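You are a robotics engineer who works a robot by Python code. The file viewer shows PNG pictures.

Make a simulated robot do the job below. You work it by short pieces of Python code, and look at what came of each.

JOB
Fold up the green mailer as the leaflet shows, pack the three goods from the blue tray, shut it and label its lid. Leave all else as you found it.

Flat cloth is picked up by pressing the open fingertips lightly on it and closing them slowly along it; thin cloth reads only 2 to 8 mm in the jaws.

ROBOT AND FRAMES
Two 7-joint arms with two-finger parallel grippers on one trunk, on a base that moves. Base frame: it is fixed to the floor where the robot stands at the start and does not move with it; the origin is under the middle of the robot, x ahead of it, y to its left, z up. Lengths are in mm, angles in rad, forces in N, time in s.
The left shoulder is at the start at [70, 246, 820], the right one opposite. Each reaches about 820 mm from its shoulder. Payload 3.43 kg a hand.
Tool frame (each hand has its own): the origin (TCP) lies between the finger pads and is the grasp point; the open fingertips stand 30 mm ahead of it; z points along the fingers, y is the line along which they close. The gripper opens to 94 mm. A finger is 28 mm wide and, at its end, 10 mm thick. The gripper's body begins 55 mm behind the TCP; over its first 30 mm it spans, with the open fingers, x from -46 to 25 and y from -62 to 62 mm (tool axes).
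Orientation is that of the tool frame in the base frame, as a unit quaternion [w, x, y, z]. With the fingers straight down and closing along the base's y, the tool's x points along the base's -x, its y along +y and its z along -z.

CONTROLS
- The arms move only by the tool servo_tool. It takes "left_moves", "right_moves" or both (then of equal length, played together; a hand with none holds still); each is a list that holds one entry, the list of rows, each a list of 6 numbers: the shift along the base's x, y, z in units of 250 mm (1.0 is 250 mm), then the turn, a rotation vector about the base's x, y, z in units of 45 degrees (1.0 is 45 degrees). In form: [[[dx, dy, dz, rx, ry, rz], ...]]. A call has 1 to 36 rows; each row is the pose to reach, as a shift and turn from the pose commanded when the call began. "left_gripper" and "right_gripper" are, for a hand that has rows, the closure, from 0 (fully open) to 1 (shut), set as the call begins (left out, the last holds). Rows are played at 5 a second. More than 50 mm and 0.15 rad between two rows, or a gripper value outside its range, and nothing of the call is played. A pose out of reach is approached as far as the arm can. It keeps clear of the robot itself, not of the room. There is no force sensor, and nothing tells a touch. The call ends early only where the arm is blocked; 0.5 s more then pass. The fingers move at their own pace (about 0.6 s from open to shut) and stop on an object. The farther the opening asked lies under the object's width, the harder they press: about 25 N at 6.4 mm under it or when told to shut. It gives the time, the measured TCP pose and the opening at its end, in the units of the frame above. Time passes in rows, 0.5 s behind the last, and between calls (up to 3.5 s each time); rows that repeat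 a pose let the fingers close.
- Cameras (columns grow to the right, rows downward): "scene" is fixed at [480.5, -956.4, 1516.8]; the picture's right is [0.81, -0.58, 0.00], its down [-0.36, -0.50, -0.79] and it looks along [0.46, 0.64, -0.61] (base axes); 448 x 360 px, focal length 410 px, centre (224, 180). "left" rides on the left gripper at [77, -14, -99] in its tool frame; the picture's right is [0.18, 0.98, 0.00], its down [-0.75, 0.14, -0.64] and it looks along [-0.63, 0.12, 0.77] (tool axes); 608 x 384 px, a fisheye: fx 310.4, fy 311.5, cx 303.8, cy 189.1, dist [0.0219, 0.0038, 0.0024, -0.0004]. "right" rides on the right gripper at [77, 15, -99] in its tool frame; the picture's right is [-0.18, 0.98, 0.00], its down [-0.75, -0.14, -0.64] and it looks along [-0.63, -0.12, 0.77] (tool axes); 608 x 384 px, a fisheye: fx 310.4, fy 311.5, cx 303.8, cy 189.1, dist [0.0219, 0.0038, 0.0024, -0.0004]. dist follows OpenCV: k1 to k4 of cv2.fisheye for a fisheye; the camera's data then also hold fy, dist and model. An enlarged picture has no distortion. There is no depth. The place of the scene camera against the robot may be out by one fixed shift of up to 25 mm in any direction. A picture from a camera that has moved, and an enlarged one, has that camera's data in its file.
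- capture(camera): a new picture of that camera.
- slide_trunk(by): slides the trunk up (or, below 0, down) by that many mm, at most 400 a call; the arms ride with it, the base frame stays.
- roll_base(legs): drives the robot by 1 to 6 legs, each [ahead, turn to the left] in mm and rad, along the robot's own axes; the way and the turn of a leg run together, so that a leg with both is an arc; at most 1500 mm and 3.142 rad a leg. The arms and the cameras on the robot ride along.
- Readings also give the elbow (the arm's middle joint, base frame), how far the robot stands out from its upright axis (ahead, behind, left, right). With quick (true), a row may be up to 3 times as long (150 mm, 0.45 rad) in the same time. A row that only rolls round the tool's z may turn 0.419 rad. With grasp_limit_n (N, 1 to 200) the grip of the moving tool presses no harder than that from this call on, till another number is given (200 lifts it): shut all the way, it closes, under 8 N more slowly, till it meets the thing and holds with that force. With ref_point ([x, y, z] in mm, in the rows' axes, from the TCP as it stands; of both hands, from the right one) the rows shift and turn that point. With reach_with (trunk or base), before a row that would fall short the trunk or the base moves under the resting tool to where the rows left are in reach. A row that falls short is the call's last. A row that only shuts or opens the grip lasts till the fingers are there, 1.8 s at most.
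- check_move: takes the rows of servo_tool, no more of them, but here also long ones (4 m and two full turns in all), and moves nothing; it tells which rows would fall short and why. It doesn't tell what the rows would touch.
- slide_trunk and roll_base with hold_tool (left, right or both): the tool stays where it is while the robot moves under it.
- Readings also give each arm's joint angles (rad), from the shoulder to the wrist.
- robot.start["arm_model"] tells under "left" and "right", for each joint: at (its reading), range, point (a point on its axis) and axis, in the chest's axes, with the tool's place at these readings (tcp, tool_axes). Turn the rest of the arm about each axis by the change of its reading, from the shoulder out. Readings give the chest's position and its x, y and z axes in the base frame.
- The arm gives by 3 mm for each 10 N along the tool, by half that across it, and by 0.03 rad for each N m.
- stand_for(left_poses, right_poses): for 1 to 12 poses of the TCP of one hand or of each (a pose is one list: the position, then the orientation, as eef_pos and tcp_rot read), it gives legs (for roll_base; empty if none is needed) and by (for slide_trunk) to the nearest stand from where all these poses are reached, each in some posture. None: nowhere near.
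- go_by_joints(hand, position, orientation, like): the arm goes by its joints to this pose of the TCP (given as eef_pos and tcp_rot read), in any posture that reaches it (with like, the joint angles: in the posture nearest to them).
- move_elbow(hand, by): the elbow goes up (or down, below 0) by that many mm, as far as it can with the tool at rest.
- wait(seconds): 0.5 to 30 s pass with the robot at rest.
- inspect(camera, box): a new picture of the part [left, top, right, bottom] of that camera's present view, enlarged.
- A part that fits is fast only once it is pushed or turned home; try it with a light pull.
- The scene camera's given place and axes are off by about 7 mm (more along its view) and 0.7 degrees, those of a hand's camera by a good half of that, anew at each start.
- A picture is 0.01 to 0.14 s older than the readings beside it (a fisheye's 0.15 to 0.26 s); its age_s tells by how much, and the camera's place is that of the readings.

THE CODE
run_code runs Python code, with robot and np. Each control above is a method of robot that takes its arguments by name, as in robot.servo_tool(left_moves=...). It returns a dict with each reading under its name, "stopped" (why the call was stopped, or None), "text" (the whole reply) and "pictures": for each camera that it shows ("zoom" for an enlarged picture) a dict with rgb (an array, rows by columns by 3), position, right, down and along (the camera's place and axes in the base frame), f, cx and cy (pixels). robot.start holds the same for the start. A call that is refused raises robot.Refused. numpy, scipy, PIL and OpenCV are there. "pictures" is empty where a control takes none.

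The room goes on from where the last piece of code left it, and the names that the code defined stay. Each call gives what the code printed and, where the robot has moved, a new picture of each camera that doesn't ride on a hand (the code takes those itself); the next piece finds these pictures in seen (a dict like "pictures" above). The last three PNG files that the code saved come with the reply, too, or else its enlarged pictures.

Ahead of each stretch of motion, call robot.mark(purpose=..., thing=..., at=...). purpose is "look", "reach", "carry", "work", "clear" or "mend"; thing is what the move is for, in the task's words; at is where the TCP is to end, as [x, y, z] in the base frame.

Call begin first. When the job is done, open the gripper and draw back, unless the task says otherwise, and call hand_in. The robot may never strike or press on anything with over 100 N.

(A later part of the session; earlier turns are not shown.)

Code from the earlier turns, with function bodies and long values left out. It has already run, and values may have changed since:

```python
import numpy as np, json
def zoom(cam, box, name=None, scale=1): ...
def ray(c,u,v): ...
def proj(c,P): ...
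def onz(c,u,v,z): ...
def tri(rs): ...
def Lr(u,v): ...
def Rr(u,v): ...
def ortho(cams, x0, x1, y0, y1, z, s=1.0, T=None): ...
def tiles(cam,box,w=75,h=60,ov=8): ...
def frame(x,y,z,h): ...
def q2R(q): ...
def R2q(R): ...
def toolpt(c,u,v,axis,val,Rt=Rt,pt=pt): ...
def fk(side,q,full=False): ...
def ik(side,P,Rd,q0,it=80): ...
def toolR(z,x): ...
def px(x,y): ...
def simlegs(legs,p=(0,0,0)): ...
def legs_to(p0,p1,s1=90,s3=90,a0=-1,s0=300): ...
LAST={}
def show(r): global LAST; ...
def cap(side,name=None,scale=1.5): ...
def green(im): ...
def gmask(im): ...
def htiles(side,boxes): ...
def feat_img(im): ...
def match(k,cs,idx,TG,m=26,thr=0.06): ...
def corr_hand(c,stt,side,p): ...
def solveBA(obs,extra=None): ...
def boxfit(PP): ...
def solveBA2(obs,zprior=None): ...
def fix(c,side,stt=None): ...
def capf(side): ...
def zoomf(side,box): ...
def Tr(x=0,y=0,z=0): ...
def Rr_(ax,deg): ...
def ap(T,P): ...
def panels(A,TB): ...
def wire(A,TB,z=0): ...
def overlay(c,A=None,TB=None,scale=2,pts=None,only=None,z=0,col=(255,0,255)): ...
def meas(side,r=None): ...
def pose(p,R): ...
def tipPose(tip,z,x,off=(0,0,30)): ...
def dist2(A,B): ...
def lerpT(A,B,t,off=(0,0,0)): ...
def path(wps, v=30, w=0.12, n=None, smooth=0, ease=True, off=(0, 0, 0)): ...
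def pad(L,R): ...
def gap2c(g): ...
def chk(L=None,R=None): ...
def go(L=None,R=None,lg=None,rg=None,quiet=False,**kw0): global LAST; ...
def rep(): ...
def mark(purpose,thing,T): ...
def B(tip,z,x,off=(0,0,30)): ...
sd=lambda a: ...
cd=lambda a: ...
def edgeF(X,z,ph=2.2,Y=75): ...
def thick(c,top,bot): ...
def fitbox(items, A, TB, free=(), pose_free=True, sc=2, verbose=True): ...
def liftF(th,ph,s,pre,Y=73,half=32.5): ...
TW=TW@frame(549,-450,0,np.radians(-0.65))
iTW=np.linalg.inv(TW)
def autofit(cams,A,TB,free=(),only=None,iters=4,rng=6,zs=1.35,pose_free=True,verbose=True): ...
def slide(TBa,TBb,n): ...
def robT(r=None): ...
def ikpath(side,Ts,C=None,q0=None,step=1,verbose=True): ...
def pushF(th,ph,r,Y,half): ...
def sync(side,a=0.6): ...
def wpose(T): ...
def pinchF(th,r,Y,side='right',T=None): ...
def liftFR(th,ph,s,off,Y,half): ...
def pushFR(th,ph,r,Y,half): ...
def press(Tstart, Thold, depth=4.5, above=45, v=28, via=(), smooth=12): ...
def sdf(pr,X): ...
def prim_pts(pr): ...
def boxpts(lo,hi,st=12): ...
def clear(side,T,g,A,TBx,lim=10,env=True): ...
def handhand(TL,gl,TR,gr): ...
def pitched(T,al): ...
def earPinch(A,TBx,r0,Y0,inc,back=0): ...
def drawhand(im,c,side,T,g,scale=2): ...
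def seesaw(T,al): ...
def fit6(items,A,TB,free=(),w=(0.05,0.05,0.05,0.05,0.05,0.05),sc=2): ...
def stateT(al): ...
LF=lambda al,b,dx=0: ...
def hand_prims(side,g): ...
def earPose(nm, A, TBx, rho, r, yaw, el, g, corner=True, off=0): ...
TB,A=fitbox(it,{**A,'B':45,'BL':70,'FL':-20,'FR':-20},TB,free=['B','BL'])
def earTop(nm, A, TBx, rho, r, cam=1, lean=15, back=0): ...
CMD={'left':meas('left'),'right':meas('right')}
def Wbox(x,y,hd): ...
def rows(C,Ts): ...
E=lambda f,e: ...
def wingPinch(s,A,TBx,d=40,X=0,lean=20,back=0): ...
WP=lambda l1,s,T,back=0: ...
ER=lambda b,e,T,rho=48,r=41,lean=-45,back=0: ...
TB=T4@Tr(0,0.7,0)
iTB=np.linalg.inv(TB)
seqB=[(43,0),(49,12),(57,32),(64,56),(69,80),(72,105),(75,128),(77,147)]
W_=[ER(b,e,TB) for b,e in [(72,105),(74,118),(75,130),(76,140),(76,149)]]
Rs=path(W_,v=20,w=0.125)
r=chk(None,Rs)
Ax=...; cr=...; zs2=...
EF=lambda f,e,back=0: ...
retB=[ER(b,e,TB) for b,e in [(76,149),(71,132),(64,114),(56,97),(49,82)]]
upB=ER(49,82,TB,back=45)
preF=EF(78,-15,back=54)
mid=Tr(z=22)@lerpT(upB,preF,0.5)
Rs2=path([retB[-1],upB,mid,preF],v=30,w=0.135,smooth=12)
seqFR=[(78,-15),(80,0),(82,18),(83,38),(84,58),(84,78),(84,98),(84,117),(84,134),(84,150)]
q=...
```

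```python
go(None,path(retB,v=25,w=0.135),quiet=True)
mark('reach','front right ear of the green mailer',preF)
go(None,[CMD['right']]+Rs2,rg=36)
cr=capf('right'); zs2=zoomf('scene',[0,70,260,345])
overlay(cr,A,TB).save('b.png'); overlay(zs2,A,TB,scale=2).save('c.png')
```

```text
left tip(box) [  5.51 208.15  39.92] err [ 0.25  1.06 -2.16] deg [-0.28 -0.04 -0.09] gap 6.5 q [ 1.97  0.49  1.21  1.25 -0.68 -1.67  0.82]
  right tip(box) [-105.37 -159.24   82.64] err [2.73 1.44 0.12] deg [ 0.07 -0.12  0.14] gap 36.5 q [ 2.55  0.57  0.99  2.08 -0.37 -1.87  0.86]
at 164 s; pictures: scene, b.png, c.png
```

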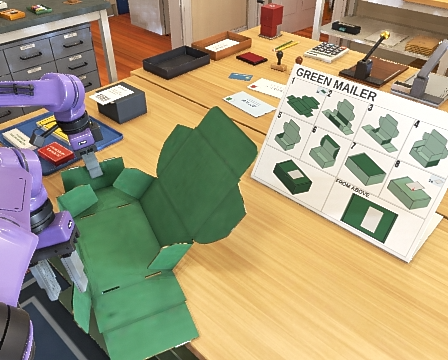

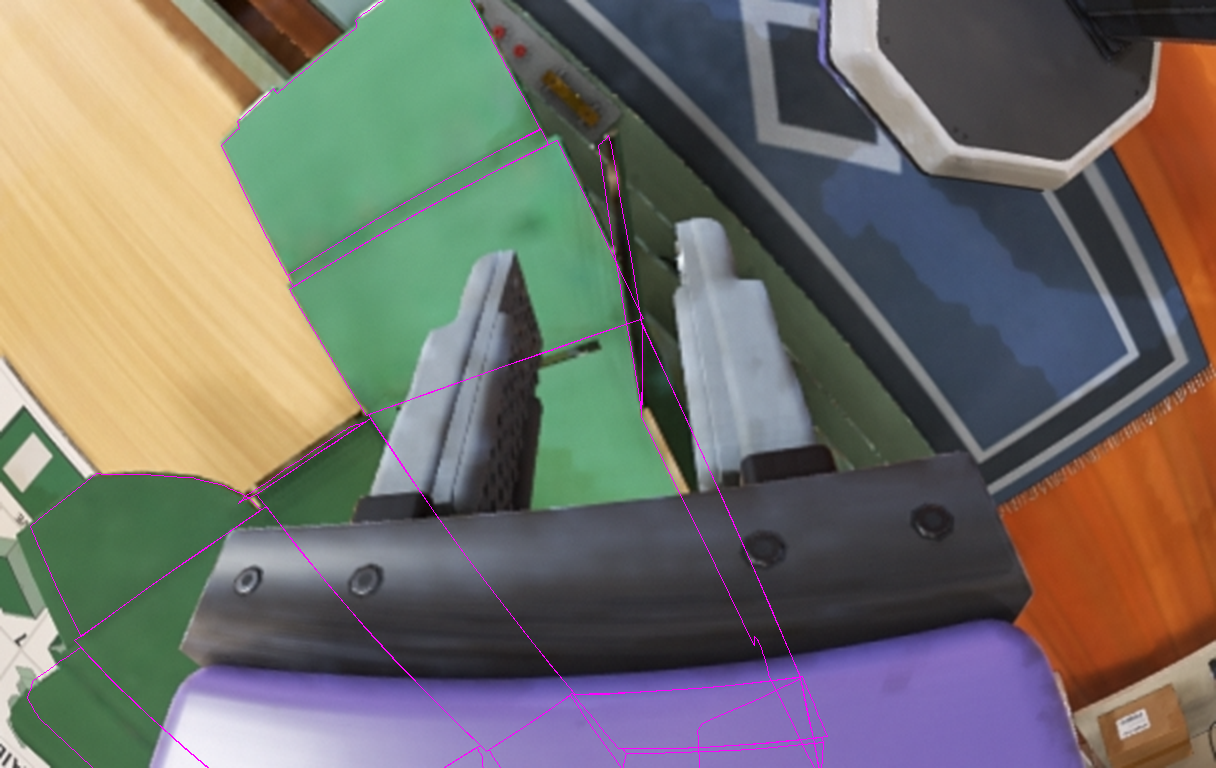

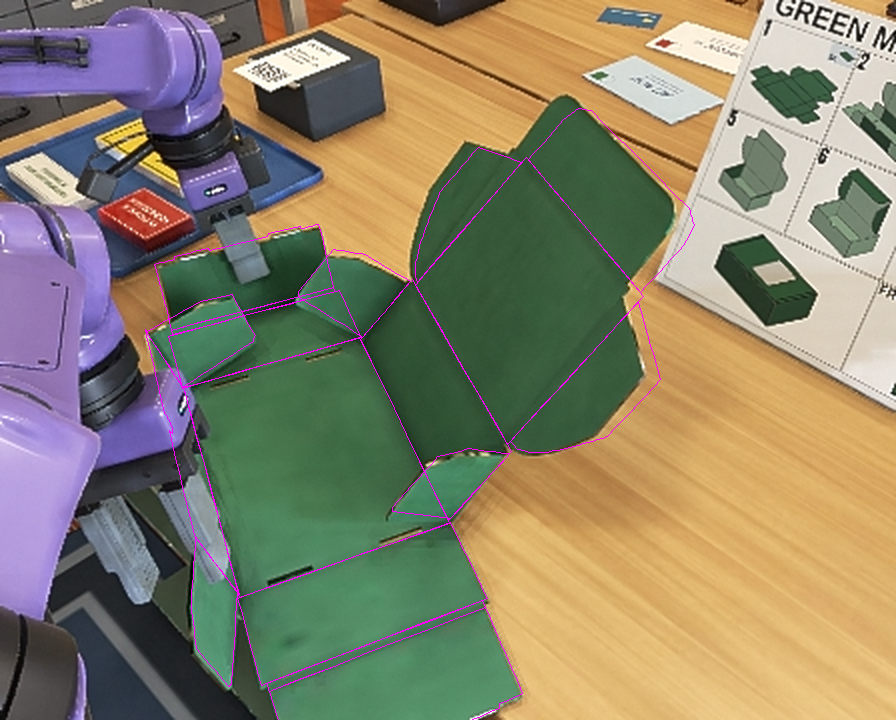

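```python
off=TB@Tr(-1.5,-1,0)@iTB
EF=lambda f,e,back=0:off@earTop('FR',{'F':f,'FR':e},TB,58,36,back=back)
G=EF(78,-15)
mark('reach','front right ear of the green mailer',G)
go(None,path([CMD['right'],G],v=20),quiet=True)
go(None,[G],rg=0)
assert 1.5<LAST['right_finger_gap']<9
W_=[EF(f,e) for f,e in seqFR[:-1]]+[EF(84,142),EF(84,149)]
mark('work','front right ear of the green mailer',W_[-1])
go(None,path(W_,v=20,w=0.13))
cr=capf('right'); zs2=zoomf('scene',[0,70,260,345]); Ax={**A,'F':84,'FR':149,'B':46}
overlay(cr,Ax,TB).save('b.png'); overlay(zs2,Ax,TB,scale=2).save('c.png')
```

```text
left tip(box) [  5.61 208.23  39.92] err [ 0.34  1.08 -2.16] deg [-0.16 -0.03 -0.08] gap 6.5 q [ 1.97  0.49  1.21  1.25 -0.68 -1.67  0.82]
  right tip(box) [-101.3  -172.57   30.74] err [ 1.04  2.66 -0.  ] deg [-0.01 -0.05  0.03] gap 6.0 q [ 2.46  0.62  0.94  2.17 -0.55 -1.76  0.87]
  left tip(box) [  5.53 208.11  40.12] err [ 0.26  0.96 -1.96] deg [-0.15 -0.03 -0.2 ] gap 6.5 q [ 1.97  0.49  1.21  1.25 -0.67 -1.68  0.82]
  right tip(box) [-53.28 -67.52  38.49] err [0.99 2.   0.92] deg [-0.08  0.01  0.11] gap 5.9 q [ 1.76  0.78  1.63  2.09 -1.05 -1.79 -1.93]
at 172 s; pictures: scene, b.png, c.png
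```

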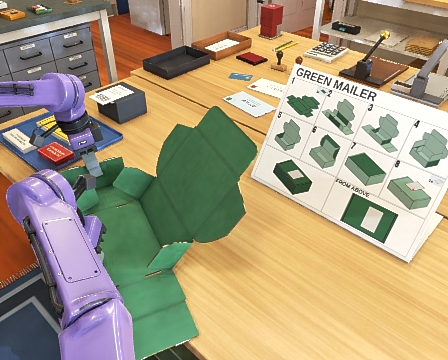

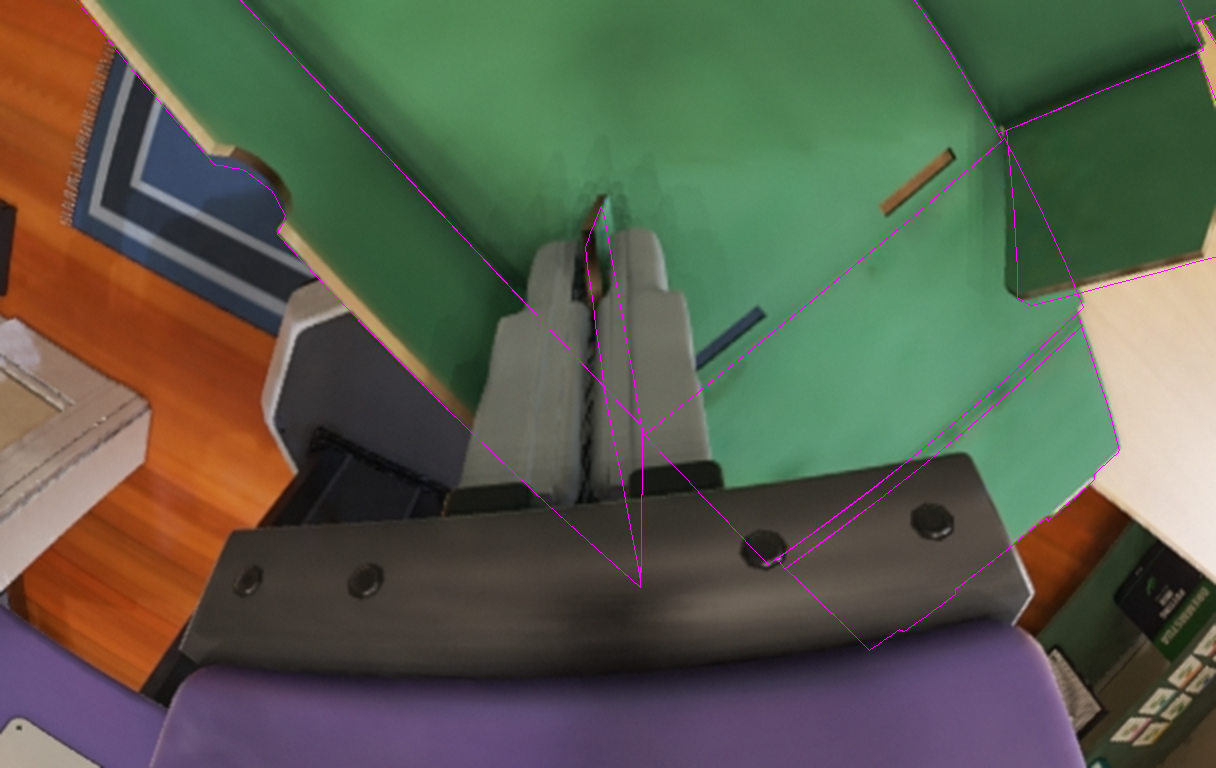

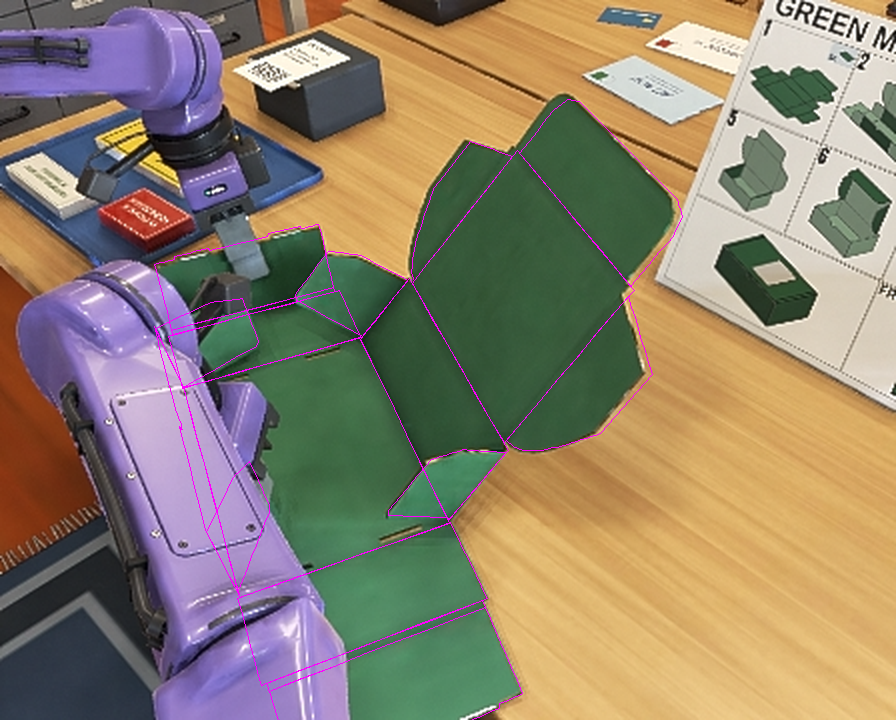

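```python
A.update(FR=75,B=46,BR=76,F=78)
g3=74
def D3(b,tau,off=0,rho=43.5):
    E=panels({**A,'B':b},TB)['BR'][0]; r=72.5-3*rho/49.7+off
    p=ap(iTB@E,(rho,r,0))
    return B(p,(-sd(tau),0,-cd(tau)),(0,-1,0),off=(0,-g3/2,30))
retF=[CMD['right'],EF(84,134),EF(84,117),EF(85,100),EF(86,85)]
upF=EF(84,84,back=55)
s0=Tr(z=22)@D3(46,10,6)
mid=Tr(z=15)@lerpT(upF,s0,0.5)
Rs2=path([retF[-1],upF,mid,s0],v=30,w=0.135,smooth=12)
print(len(Rs2),[clear('right',T,g3,A,TB) for T in Rs2])
arc=[(46,10,6),(46,10,0),(54,10,0),(62,10,0),(70,10,0),(78,9.5,0),(84,9,0),(87,8,0),(88,4,0),(89,0,0)]
q=np.array(LAST['right_joint angles']); q,o=ikpath('right',retF+Rs2,verbose=False); print(q,o.min(0))
for b,t,of in arc:
    T=D3(b,t,of); q,o=ikpath('right',[T],q0=q,verbose=False); print(b,t,ap(iTB@T,(0,-37,30)),ap(iTB@T,(0,47,30)),q,clear('right',T,g3,{**A,'B':b},TB,lim=12))
Tf=B((-1,-128.5,68.5),(0,0,-1),(0,-1,0))
for l1,l3 in [(45,65),(70,45),(88,25),(90,22),(90,30)]:
    T=wingPinch('L',{'L1':l1,'L2':4,'L3':l3},TB,d=42,X=6,lean=8); print(l1,l3,handhand(T,7,Tf,g3),clear('left',T,6.4,{**A,'B':90,'F':90,'FL':90,'BL':90,'L1':l1,'L2':4,'L3':l3},TB,lim=15))
```

```text
16 [{}, {}, {}, {}, {}, {}, {}, {}, {}, {}, {}, {}, {}, {}, {}, {}]
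[ 2.33  0.47  0.87  1.27 -0.05 -2.01  0.02] [0.   0.   0.38 0.31]
46 10 [ 101.04 -128.72   82.55] [  18.32 -128.72   97.14] [ 2.3   0.49  0.87  1.32 -0.11 -1.94 -0.  ] {'f-|BR': 5}
46 10 [  96.88 -128.72   78.23] [  14.15 -128.72   92.82] [ 2.3   0.5   0.88  1.35 -0.13 -1.92  0.01] {'f-|BR': -1}
54 10 [  85.62 -128.72   79.99] [   2.9  -128.72   94.58] [ 2.32  0.52  0.89  1.4  -0.14 -1.92  0.03] {'f-|BR': -1}
62 10 [  74.24 -128.72   80.16] [  -8.49 -128.72   94.75] [ 2.33  0.55  0.91  1.45 -0.15 -1.91  0.07] {'f-|BR': -1}
70 10 [  62.94 -128.72   78.75] [ -19.79 -128.72   93.33] [ 2.33  0.57  0.93  1.5  -0.17 -1.9   0.1 ] {'f-|BR': -1}
78 9.5 [  51.94 -128.72   75.77] [ -30.91 -128.72   89.64] [ 2.33  0.6   0.96  1.56 -0.21 -1.89  0.14] {'f-|BR': -2}
84 9 [  44.03 -128.72   72.55] [ -38.94 -128.72   85.69] [ 2.32  0.63  0.99  1.61 -0.24 -1.88  0.17] {'f+|FR': 9, 'f-|BR': -2}
87 8 [  40.21 -128.72   70.64] [ -42.98 -128.72   82.33] [ 2.31  0.65  1.02  1.64 -0.28 -1.87  0.2 ] {'f+|FR': 5, 'f-|BR': -3, 'wrist|tuck': 6}
88 4 [  38.96 -128.72   69.95] [ -44.84 -128.72   75.81] [ 2.31  0.68  1.05  1.71 -0.38 -1.84  0.24] {'f+|FR': -2, 'f-|BR': -2}
89 0 [  37.72 -128.72   69.25] [ -46.28 -128.72   69.25] [ 2.3   0.7   1.08  1.78 -0.47 -1.81  0.29] {'f+|FR': -6, 'f-|BR': -2}
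45 65 90 {'f+|L3': 2, 'f-|L3': 2}
70 45 42 {'f+|L3': 2, 'f-|L3': 2}
88 25 26 {'f+|L3': 2, 'f-|L3': 2}
90 22 28 {'f+|L3': 2, 'f-|L3': 2}
90 30 -5 {'f+|L3': 2, 'f-|L3': 2}
at 172 s; pictures: none, as the robot has not moved
```

```python
go(None,path(retF,v=25,w=0.14),quiet=True)
mark('reach','right ears of the green mailer',s0)
go(None,[CMD['right']]+Rs2[:3],rg=34,quiet=True)
go(None,Rs2[3:],rg=g3)
cr=capf('right'); cl=capf('left'); zs2=zoomf('scene',[0,70,260,345])
T4,A4=autofit([cl,cr,zs2],A,TB,free=('B','lid','BR'),only=['base','B','BR','R1','R3','lid','tuck','DR','DL'])
overlay(cl,A4,T4).save('a.png');overlay(cr,A4,T4).save('b.png'); overlay(zs2,A4,T4,scale=2).save('c.png')
```

```text
left tip(box) [  5.45 208.14  39.91] err [ 0.25  1.06 -2.16] deg [-0.28  0.07 -0.21] gap 6.5 q [ 1.97  0.49  1.21  1.25 -0.67 -1.68  0.82]
  right tip(box) [  65.63 -126.39  109.95] err [ 0.96  2.15 -1.02] deg [ 0.33 -0.11 -0.18] gap 74.3 q [ 2.21  0.48  1.    1.2  -0.12 -2.07  0.07]
n 103 med res 0.32 box in W [53.08  1.23] -21.77 {'B': 47.7, 'lid': 2.1, 'BR': 167.0}
at 180 s; pictures: scene, a.png, b.png, c.png
```

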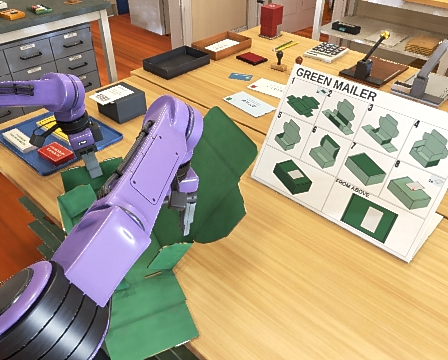

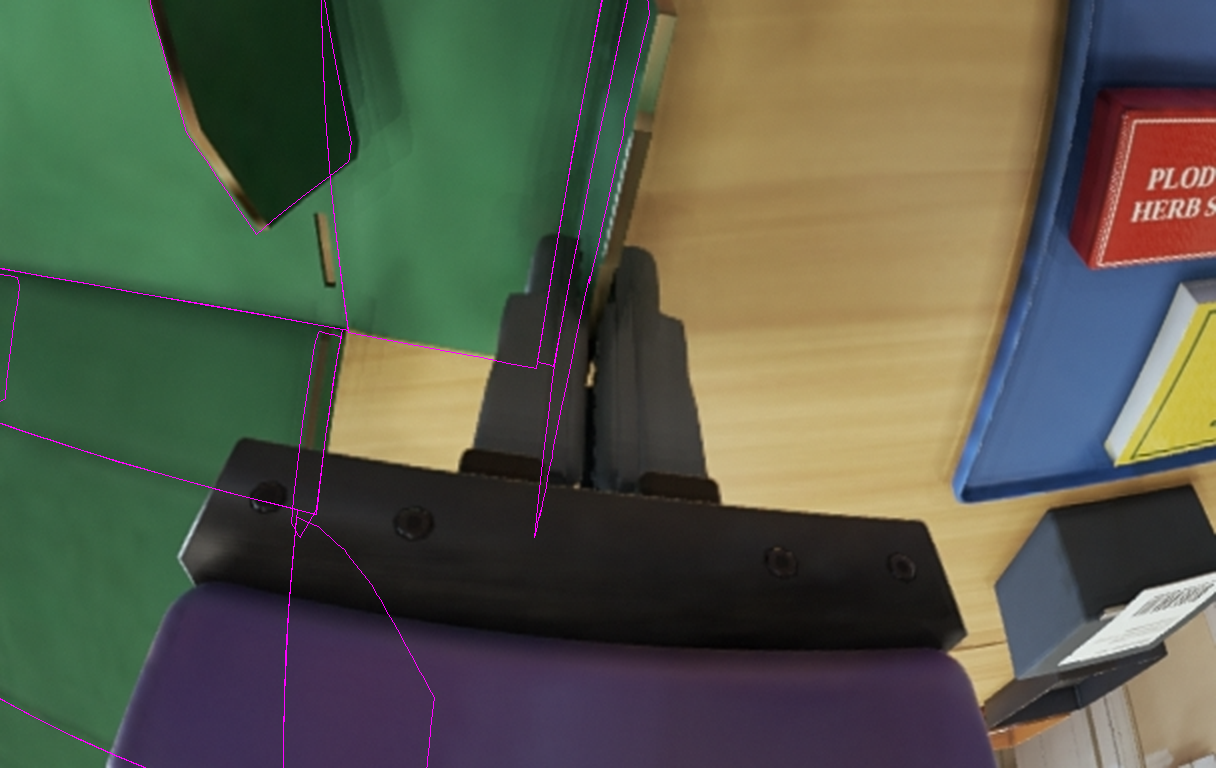

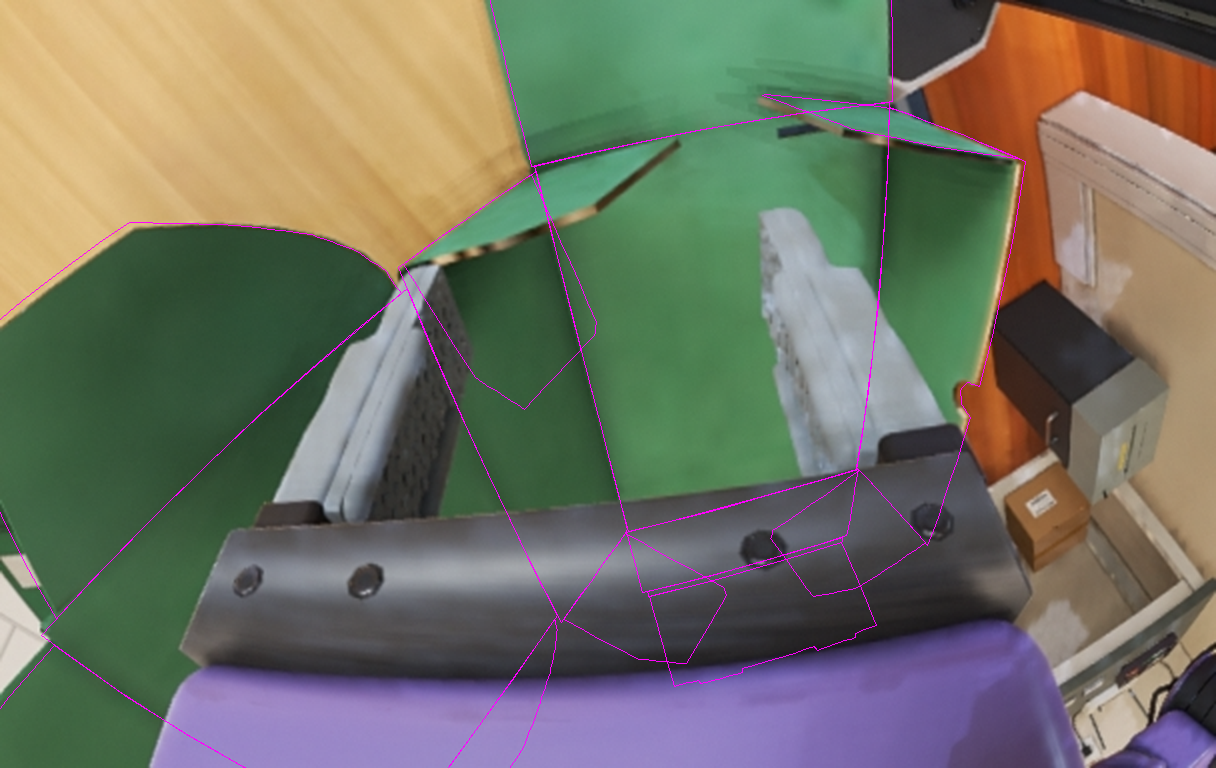

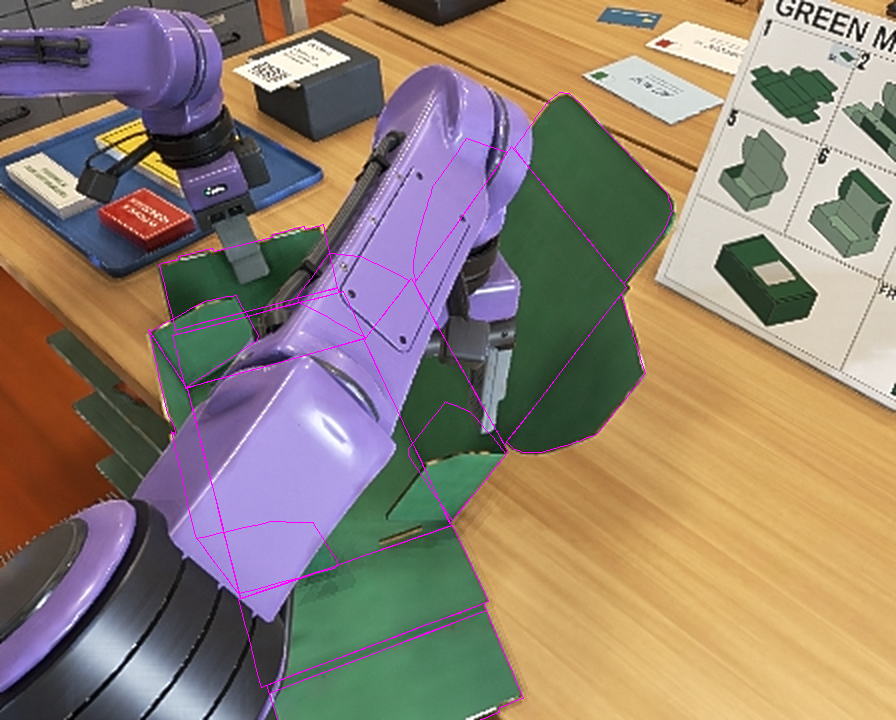

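```python
A.update(B=47.5,lid=2)
items=[(cr,(680,143),'BR',(74.7,57.5,0)),(cr,(595,211),'BR',(49.7,69.5,0)),(cr,(758,101),'FR',(74.7,-57.5,0)),(cr,(843,132),'FR',(49.7,-69.5,0)),(cr,(1018,163),'F',(74.7,118.2,0)),(cr,(531,170),'base',(78.7,-120.7,0))]
res=fitbox(items,A,TB,free=('B','BR','F','FR'),pose_free=False)
print(res[1])
for T in (TB,T4):
    print([ (ap(iTB,onz(cr,(u/2,v/2),863.7))).round(1) for u,v in [(780,133)]])
overlay(cr,res[1],TB).save('b.png')
```

```text
shift [ 0. -0.] turn deg 9.717274821096131e-05 {'B': np.float64(66.8), 'BR': np.float64(67.7), 'F': np.float64(95.9), 'FR': np.float64(70.4)} res [ 1.44  2.15  6.21  4.57 13.87  2.71]
{'F': np.float64(95.87178412460656), 'FL': 75, 'FR': np.float64(70.40900253535872), 'B': np.float64(66.79898797299828), 'BL': 76, 'L1': 1, 'L2': 6, 'L3': 81, 'BR': np.float64(67.72595003317838), 'lid': 2}
Traceback (most recent call last):
  File "code103", line 7, in <module>
    print([ (ap(iTB,onz(cr,(u/2,v/2),863.7))).round(1) for u,v in [(780,133)]])
                    ~~~^^^^^^^^^^^^^^^^^^^^
TypeError: onz() missing 1 required positional argument: 'z'
at 180 s; pictures: none, as the robot has not moved
```

```python
items=[(cr,(680,143),'BR',(74.7,7,0)),(cr,(595,211),'BR',(74.7,57.5,0)),(cr,(758,101),'FR',(74.7,-7,0)),(cr,(843,132),'FR',(74.7,-57.5,0)),(cr,(1018,163),'F',(74.7,118.2,0)),(cr,(402,271),'B',(74.7,-118.2,0))]
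res=fitbox(items,A,TB,free=('B','BR','F','FR'),pose_free=False)
overlay(cr,res[1],TB).save('b.png')
```

```text
shift [ 0. -0.] turn deg 1.0426482893414845e-07 {'B': np.float64(47.1), 'BR': np.float64(74.1), 'F': np.float64(80.5), 'FR': np.float64(75.0)} res [0.96 0.62 0.81 0.86 1.65 1.43]
at 180 s; pictures: b.png
```

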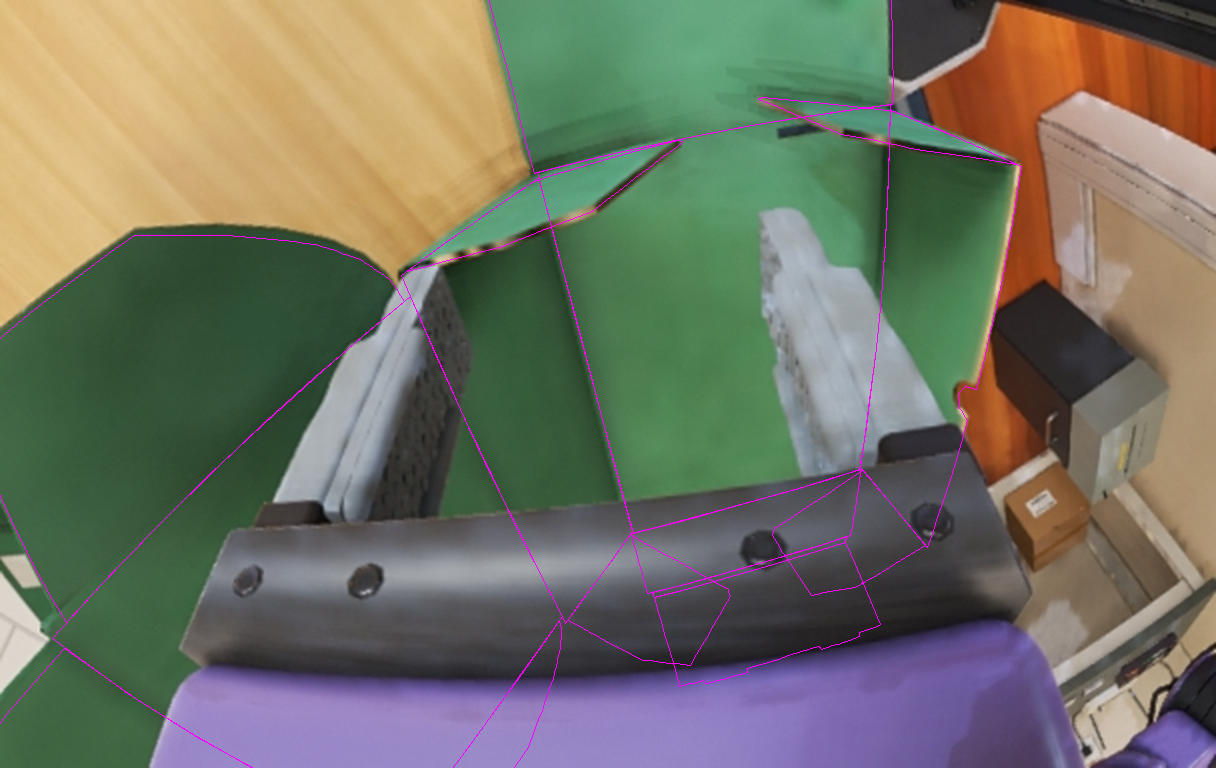

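```python
A.update(B=47,BR=74,F=80,FR=75)
off=TB@Tr(-0.5,-2.5,0)@iTB
arc=[(47,10,3),(47,10,0),(54,10,0),(62,10,0),(70,9.5,0),(78,8.5,0),(83,7,0),(86,5,0)]
W_=[off@D3(*a) for a in arc]
Tf=B((-1.5,-131.5,70.5),(0,0,-1),(0,-1,0))
Rs=path([CMD['right'],W_[0]],v=12)+path(W_+[Tf],v=9,w=0.04)
print(len(Rs))
mark('work','right ears of the green mailer',Tf)
go(None,Rs)
cr=capf('right'); cl=capf('left'); zs2=zoomf('scene',[0,40,260,345]); Ax={**A,'B':87,'F':87}
overlay(cl,Ax,TB).save('a.png');overlay(cr,Ax,TB).save('b.png'); overlay(zs2,Ax,TB,scale=2).save('c.png')
```

```text
15
  left tip(box) [  5.01 207.79  40.75] err [-0.49  0.63 -1.36] deg [-0.1  -0.49 -0.3 ] gap 6.5 q [ 1.97  0.49  1.21  1.25 -0.68 -1.67  0.82]
  right tip(box) [  -0.03 -130.37   72.7 ] err [1.65 1.06 2.2 ] deg [ 0.13  0.34 -0.03] gap 73.7 q [ 2.31  0.66  1.02  1.72 -0.46 -1.77  0.21]
at 183 s; pictures: scene, a.png, b.png, c.png
```

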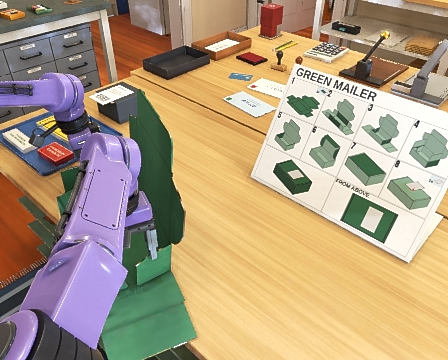

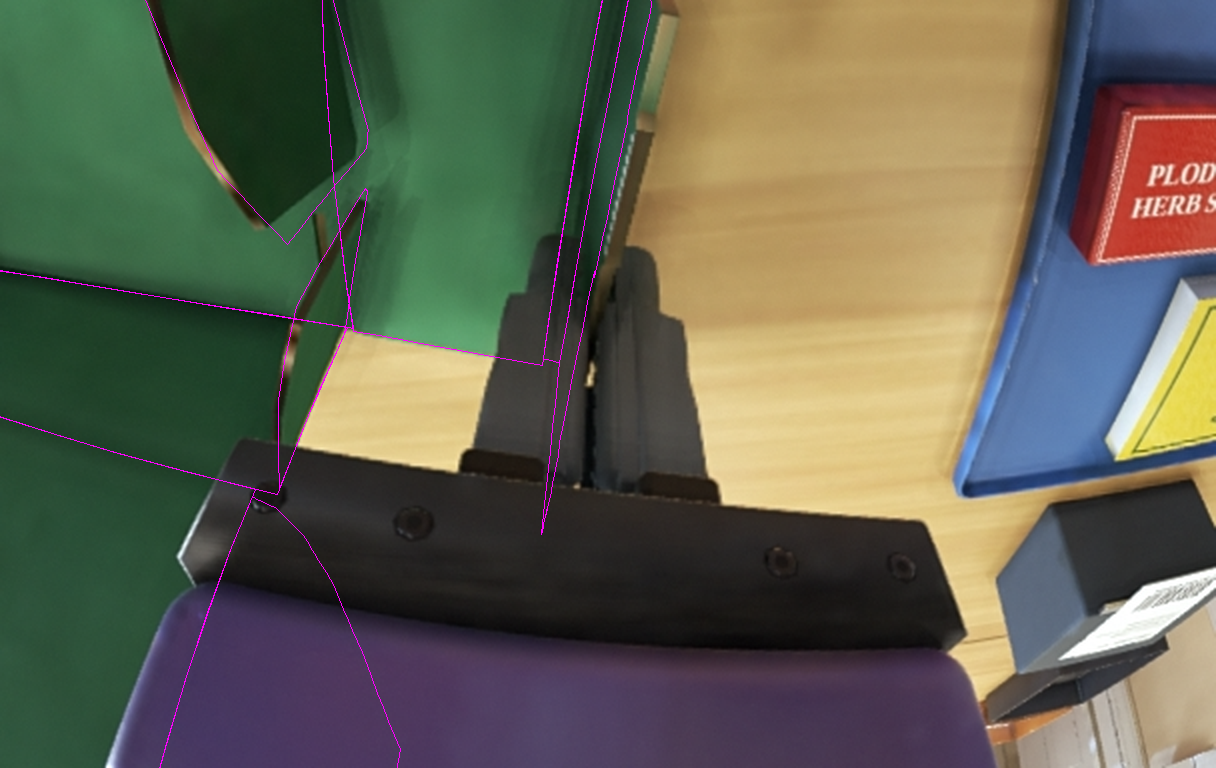

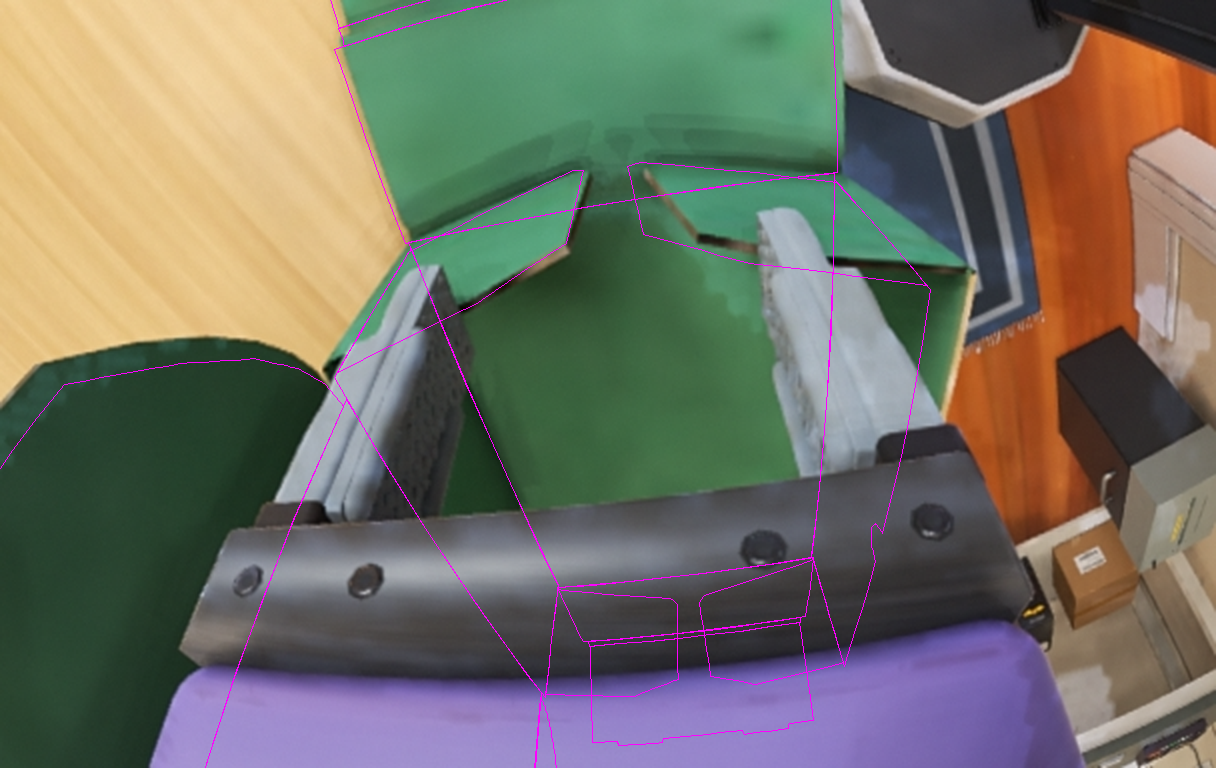

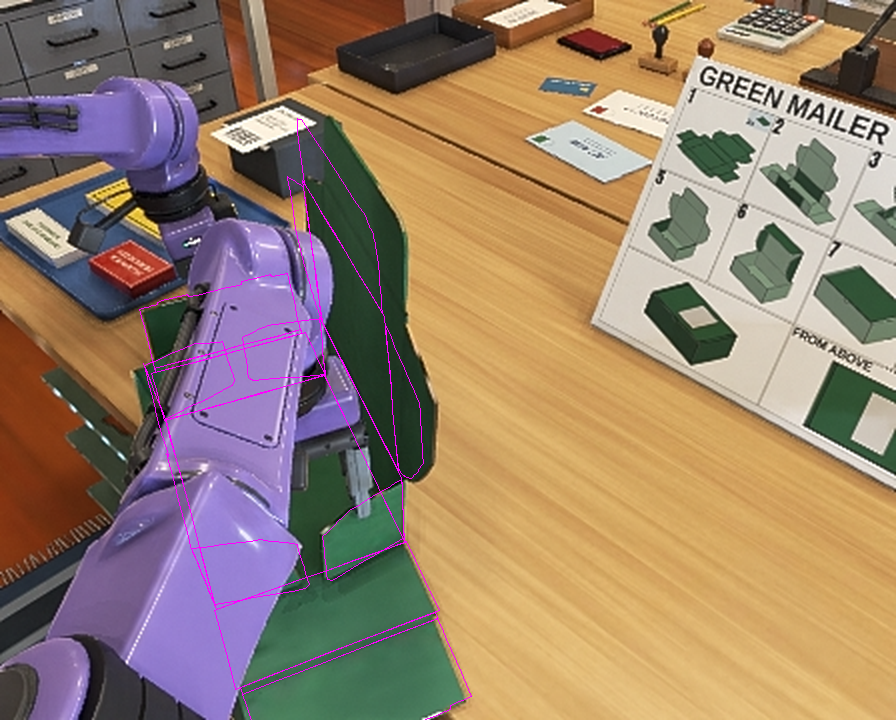

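```python
zr=zoomf('right',[300,60,500,200]); zs=zoomf('scene',[80,230,160,320])
items=[(cr,(590,172),'BR',(74.7,7,0)),(cr,(568,252),'BR',(74.7,57.5,0)),(cr,(646,170),'FR',(74.7,-7,0)),(cr,(698,240),'FR',(74.7,-57.5,0)),(cr,(974,271),'F',(74.7,118.2,0)),(cr,(327,372),'B',(74.7,-118.2,0)),
(cr,(412,238),'R1',(0,80,0)),(cr,(843,177),'R1',(0,-80,0)),(cr,(342,45),'R1',(76.2,80,0)),
(cl,(263,228),'FL',(74.7,57.5,0)),(cl,(357,155),'FL',(74.7,7,0)),(cl,(365,196),'BL',(74.7,-7,0)),(cl,(297,325),'BL',(74.7,-57.5,0)),(cl,(350,330),'L1',(0,-80,0))]
res=fit6(items,{**A,'B':85,'F':80},TB,free=('B','BR','F','FR','FL','BL'))
T6,A6=res
overlay(cr,A6,T6).save('a.png'); drawhand(overlay(zr,A6,T6,scale=1.3),zr,'right',meas('right'),74,scale=1.3).save('b.png'); overlay(zs,A6,T6,scale=2).save('c.png')
```

```text
shift [-1.82 -0.61  0.18] rot deg [ 0.47  0.19 -0.19] {'B': 84.5, 'BR': 75.5, 'F': 77.5, 'FR': 74.4, 'FL': 72.3, 'BL': 74.0} res [0.84 0.88 0.54 0.54 1.66 0.97 0.55 2.21 0.26 0.17 0.2  0.32 0.33 0.19]
at 183 s; pictures: a.png, b.png, c.png
```

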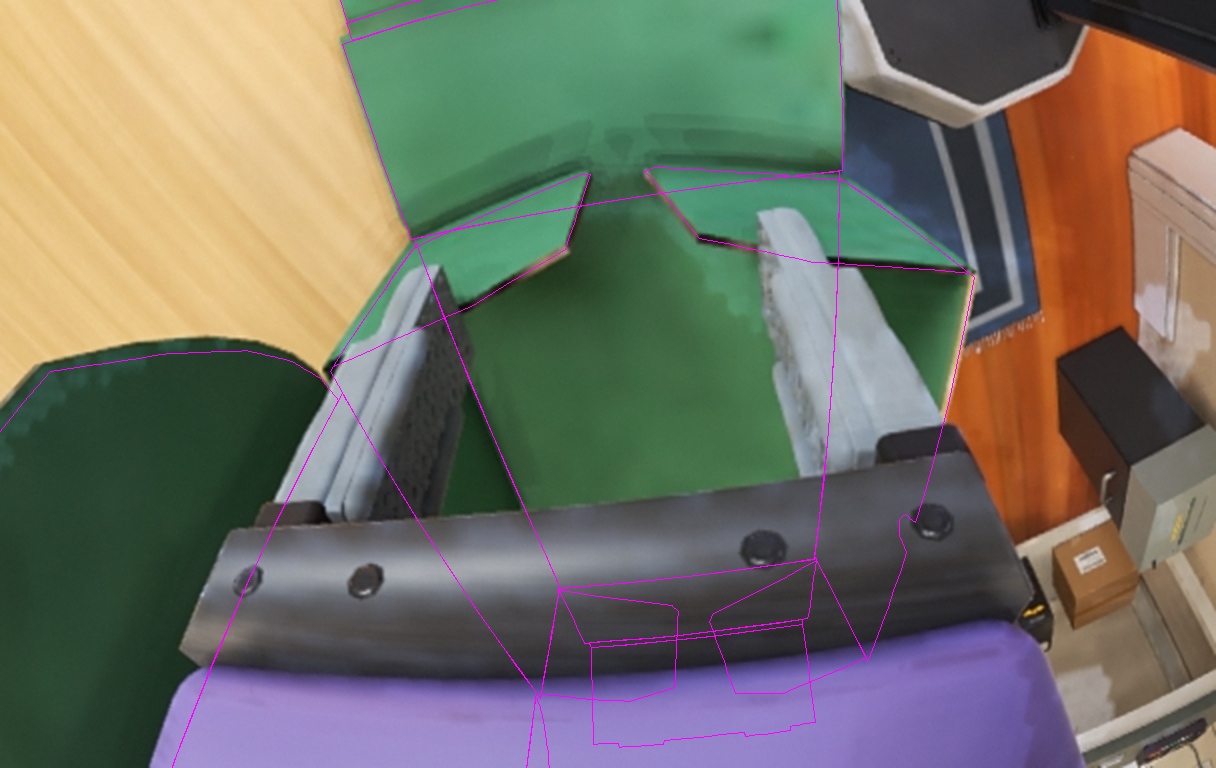

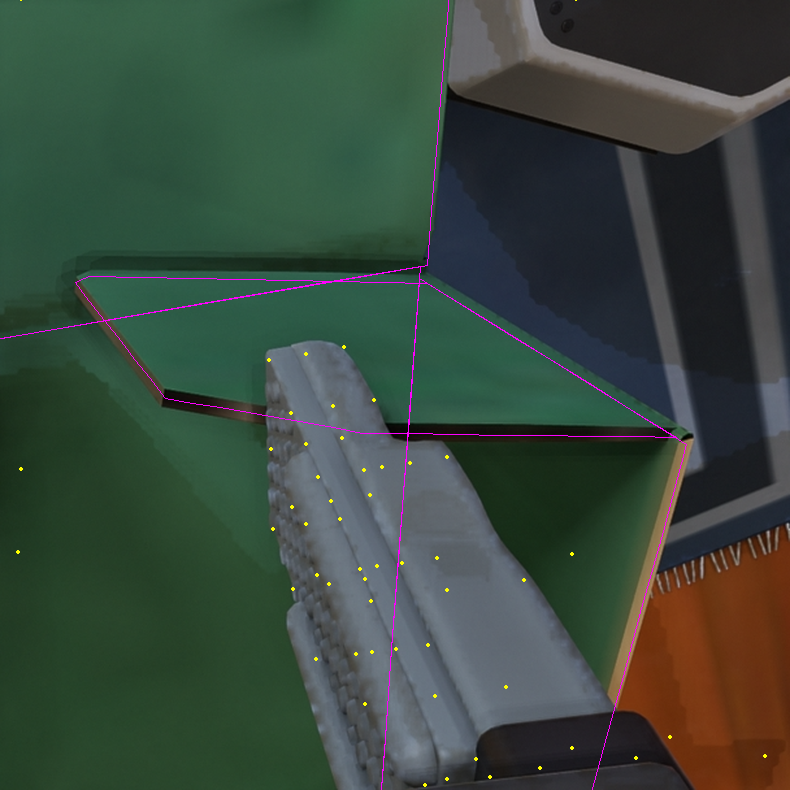

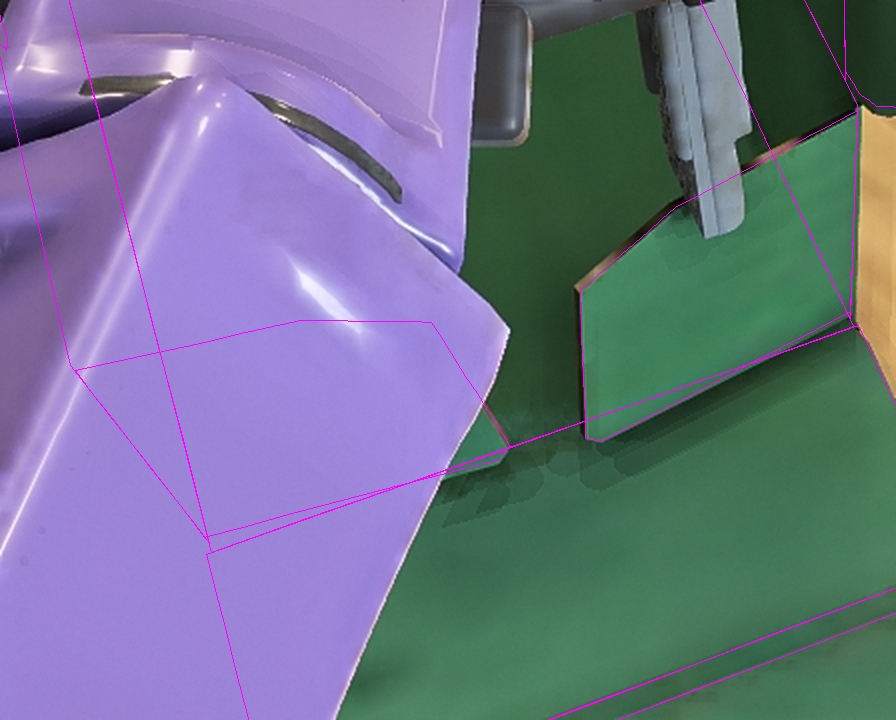

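```python
def bsh(T,dx=0,dy=0,dz=0): return TB@Tr(dx,dy,dz)@iTB@T
T1=bsh(CMD['right'],1.5,0,-2.0); T2_=bsh(T1,1.5,0,-2.0)
mark('work','right ears of the green mailer',T2_)
go(None,[T1],rg=66)
go(None,[T2_],rg=58)
cr=capf('right'); cl=capf('left'); Ax={**A6,'B':88,'F':85}
overlay(cl,Ax,T6).save('a.png');overlay(cr,Ax,T6).save('b.png')
```

```text
left tip(box) [  3.77 207.39  40.31] err [-1.44  0.25 -1.76] deg [-0.16  0.08 -0.2 ] gap 6.5 q [ 1.97  0.48  1.21  1.25 -0.67 -1.68  0.82]
  right tip(box) [   0.88 -130.17   72.  ] err [0.93 1.2  3.5 ] deg [0.23 0.1  0.06] gap 65.1 q [ 2.3   0.66  1.02  1.72 -0.46 -1.76  0.21]
  left tip(box) [  3.48 206.12  41.21] err [-1.72 -1.02 -0.86] deg [-0.16  0.09 -0.19] gap 6.5 q [ 1.97  0.48  1.21  1.24 -0.67 -1.68  0.82]
  right tip(box) [   1.22 -130.79   69.3 ] err [-0.34  0.53  2.8 ] deg [ 0.34 -0.13  0.22] gap 57.3 q [ 2.3   0.67  1.02  1.72 -0.47 -1.75  0.21]
at 185 s; pictures: scene, a.png, b.png
```

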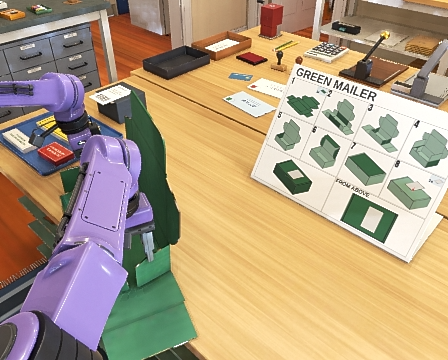

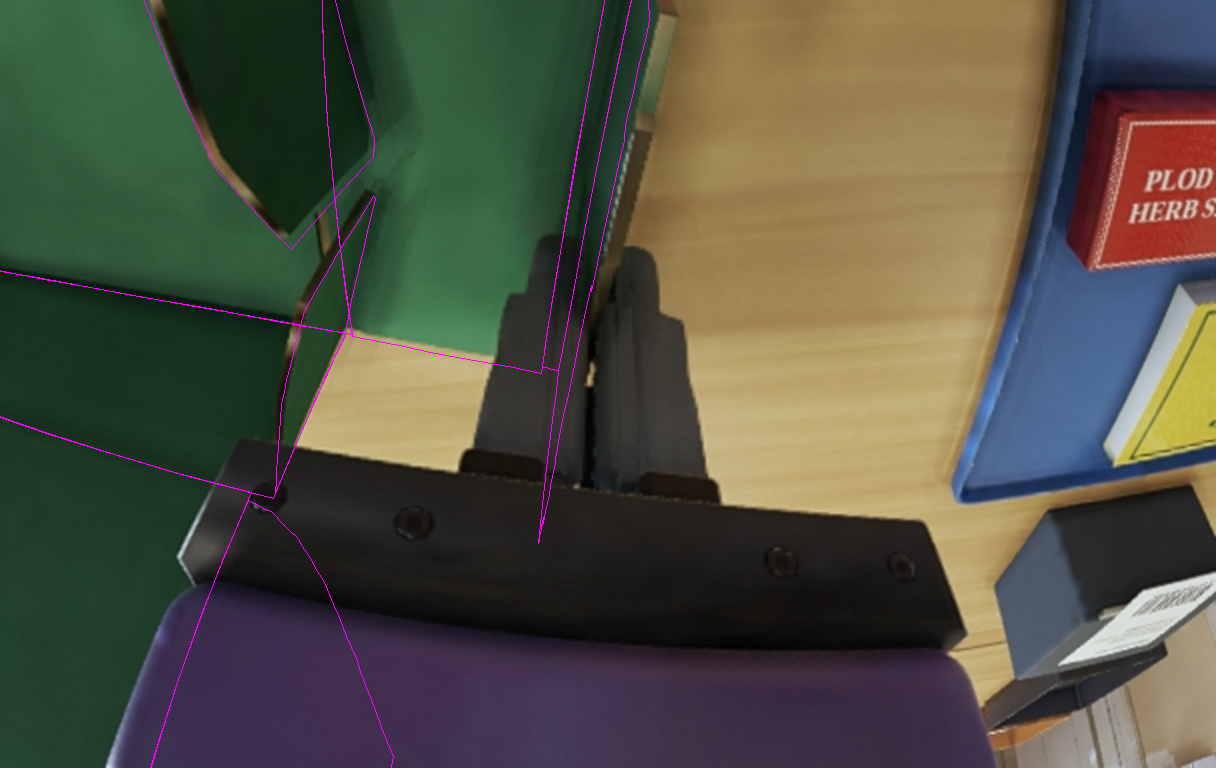

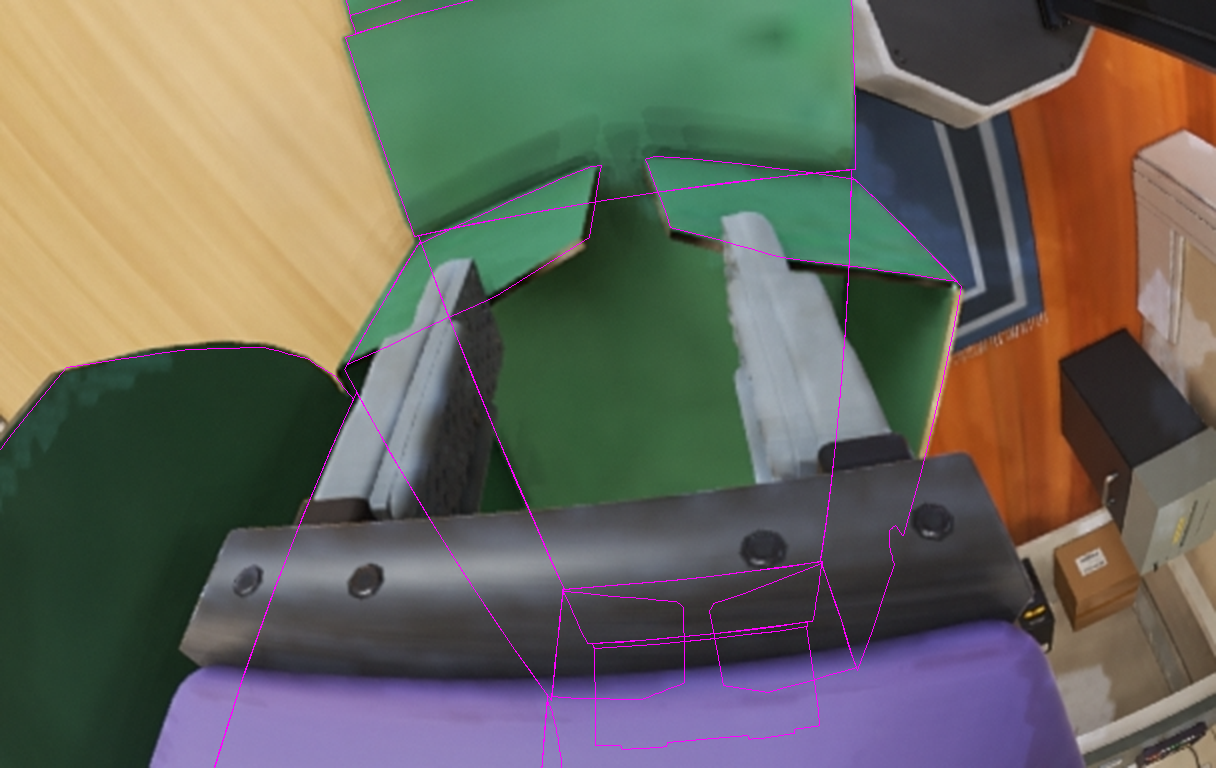

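```python
def flat(T):
    p,hd=wpose(T); Q=iTW@T; return TW@Tr(Q[0,3],Q[1,3],2.7)@Rr_('z',np.degrees(np.arctan2(Q[1,0],Q[0,0])))
TB=flat(T6); iTB=np.linalg.inv(TB); A.update(F=85,B=88,FL=73,BL=74,BR=75,FR=75,lid=0,L1=0,L2=4,L3=84)
Rc0=CMD['right']
Rs=[bsh(Rc0,0,7,0),bsh(Rc0,0,15,-0.3),bsh(Rc0,0,23,-1.3),bsh(Rc0,0,29,-3)]
mark('work','right ears of the green mailer',Rs[-1])
go(None,Rs)
cr=capf('right'); cl=capf('left'); Ax={**A,'BR':112,'FR':112}
overlay(cl,Ax,TB).save('a.png');overlay(cr,Ax,TB).save('b.png')
```

```text
left tip(box) [  4.81 206.72  41.11] err [-1.52 -0.99 -0.96] deg [-0.28  0.07 -0.21] gap 6.5 q [ 1.97  0.49  1.21  1.25 -0.67 -1.68  0.82]
  right tip(box) [   3.9 -100.3   67.8] err [0.08 1.4  4.3 ] deg [ 0.34 -0.13  0.06] gap 56.6 q [ 2.27  0.57  1.03  1.65 -0.46 -1.73  0.21]
at 186 s; pictures: scene, a.png, b.png
```

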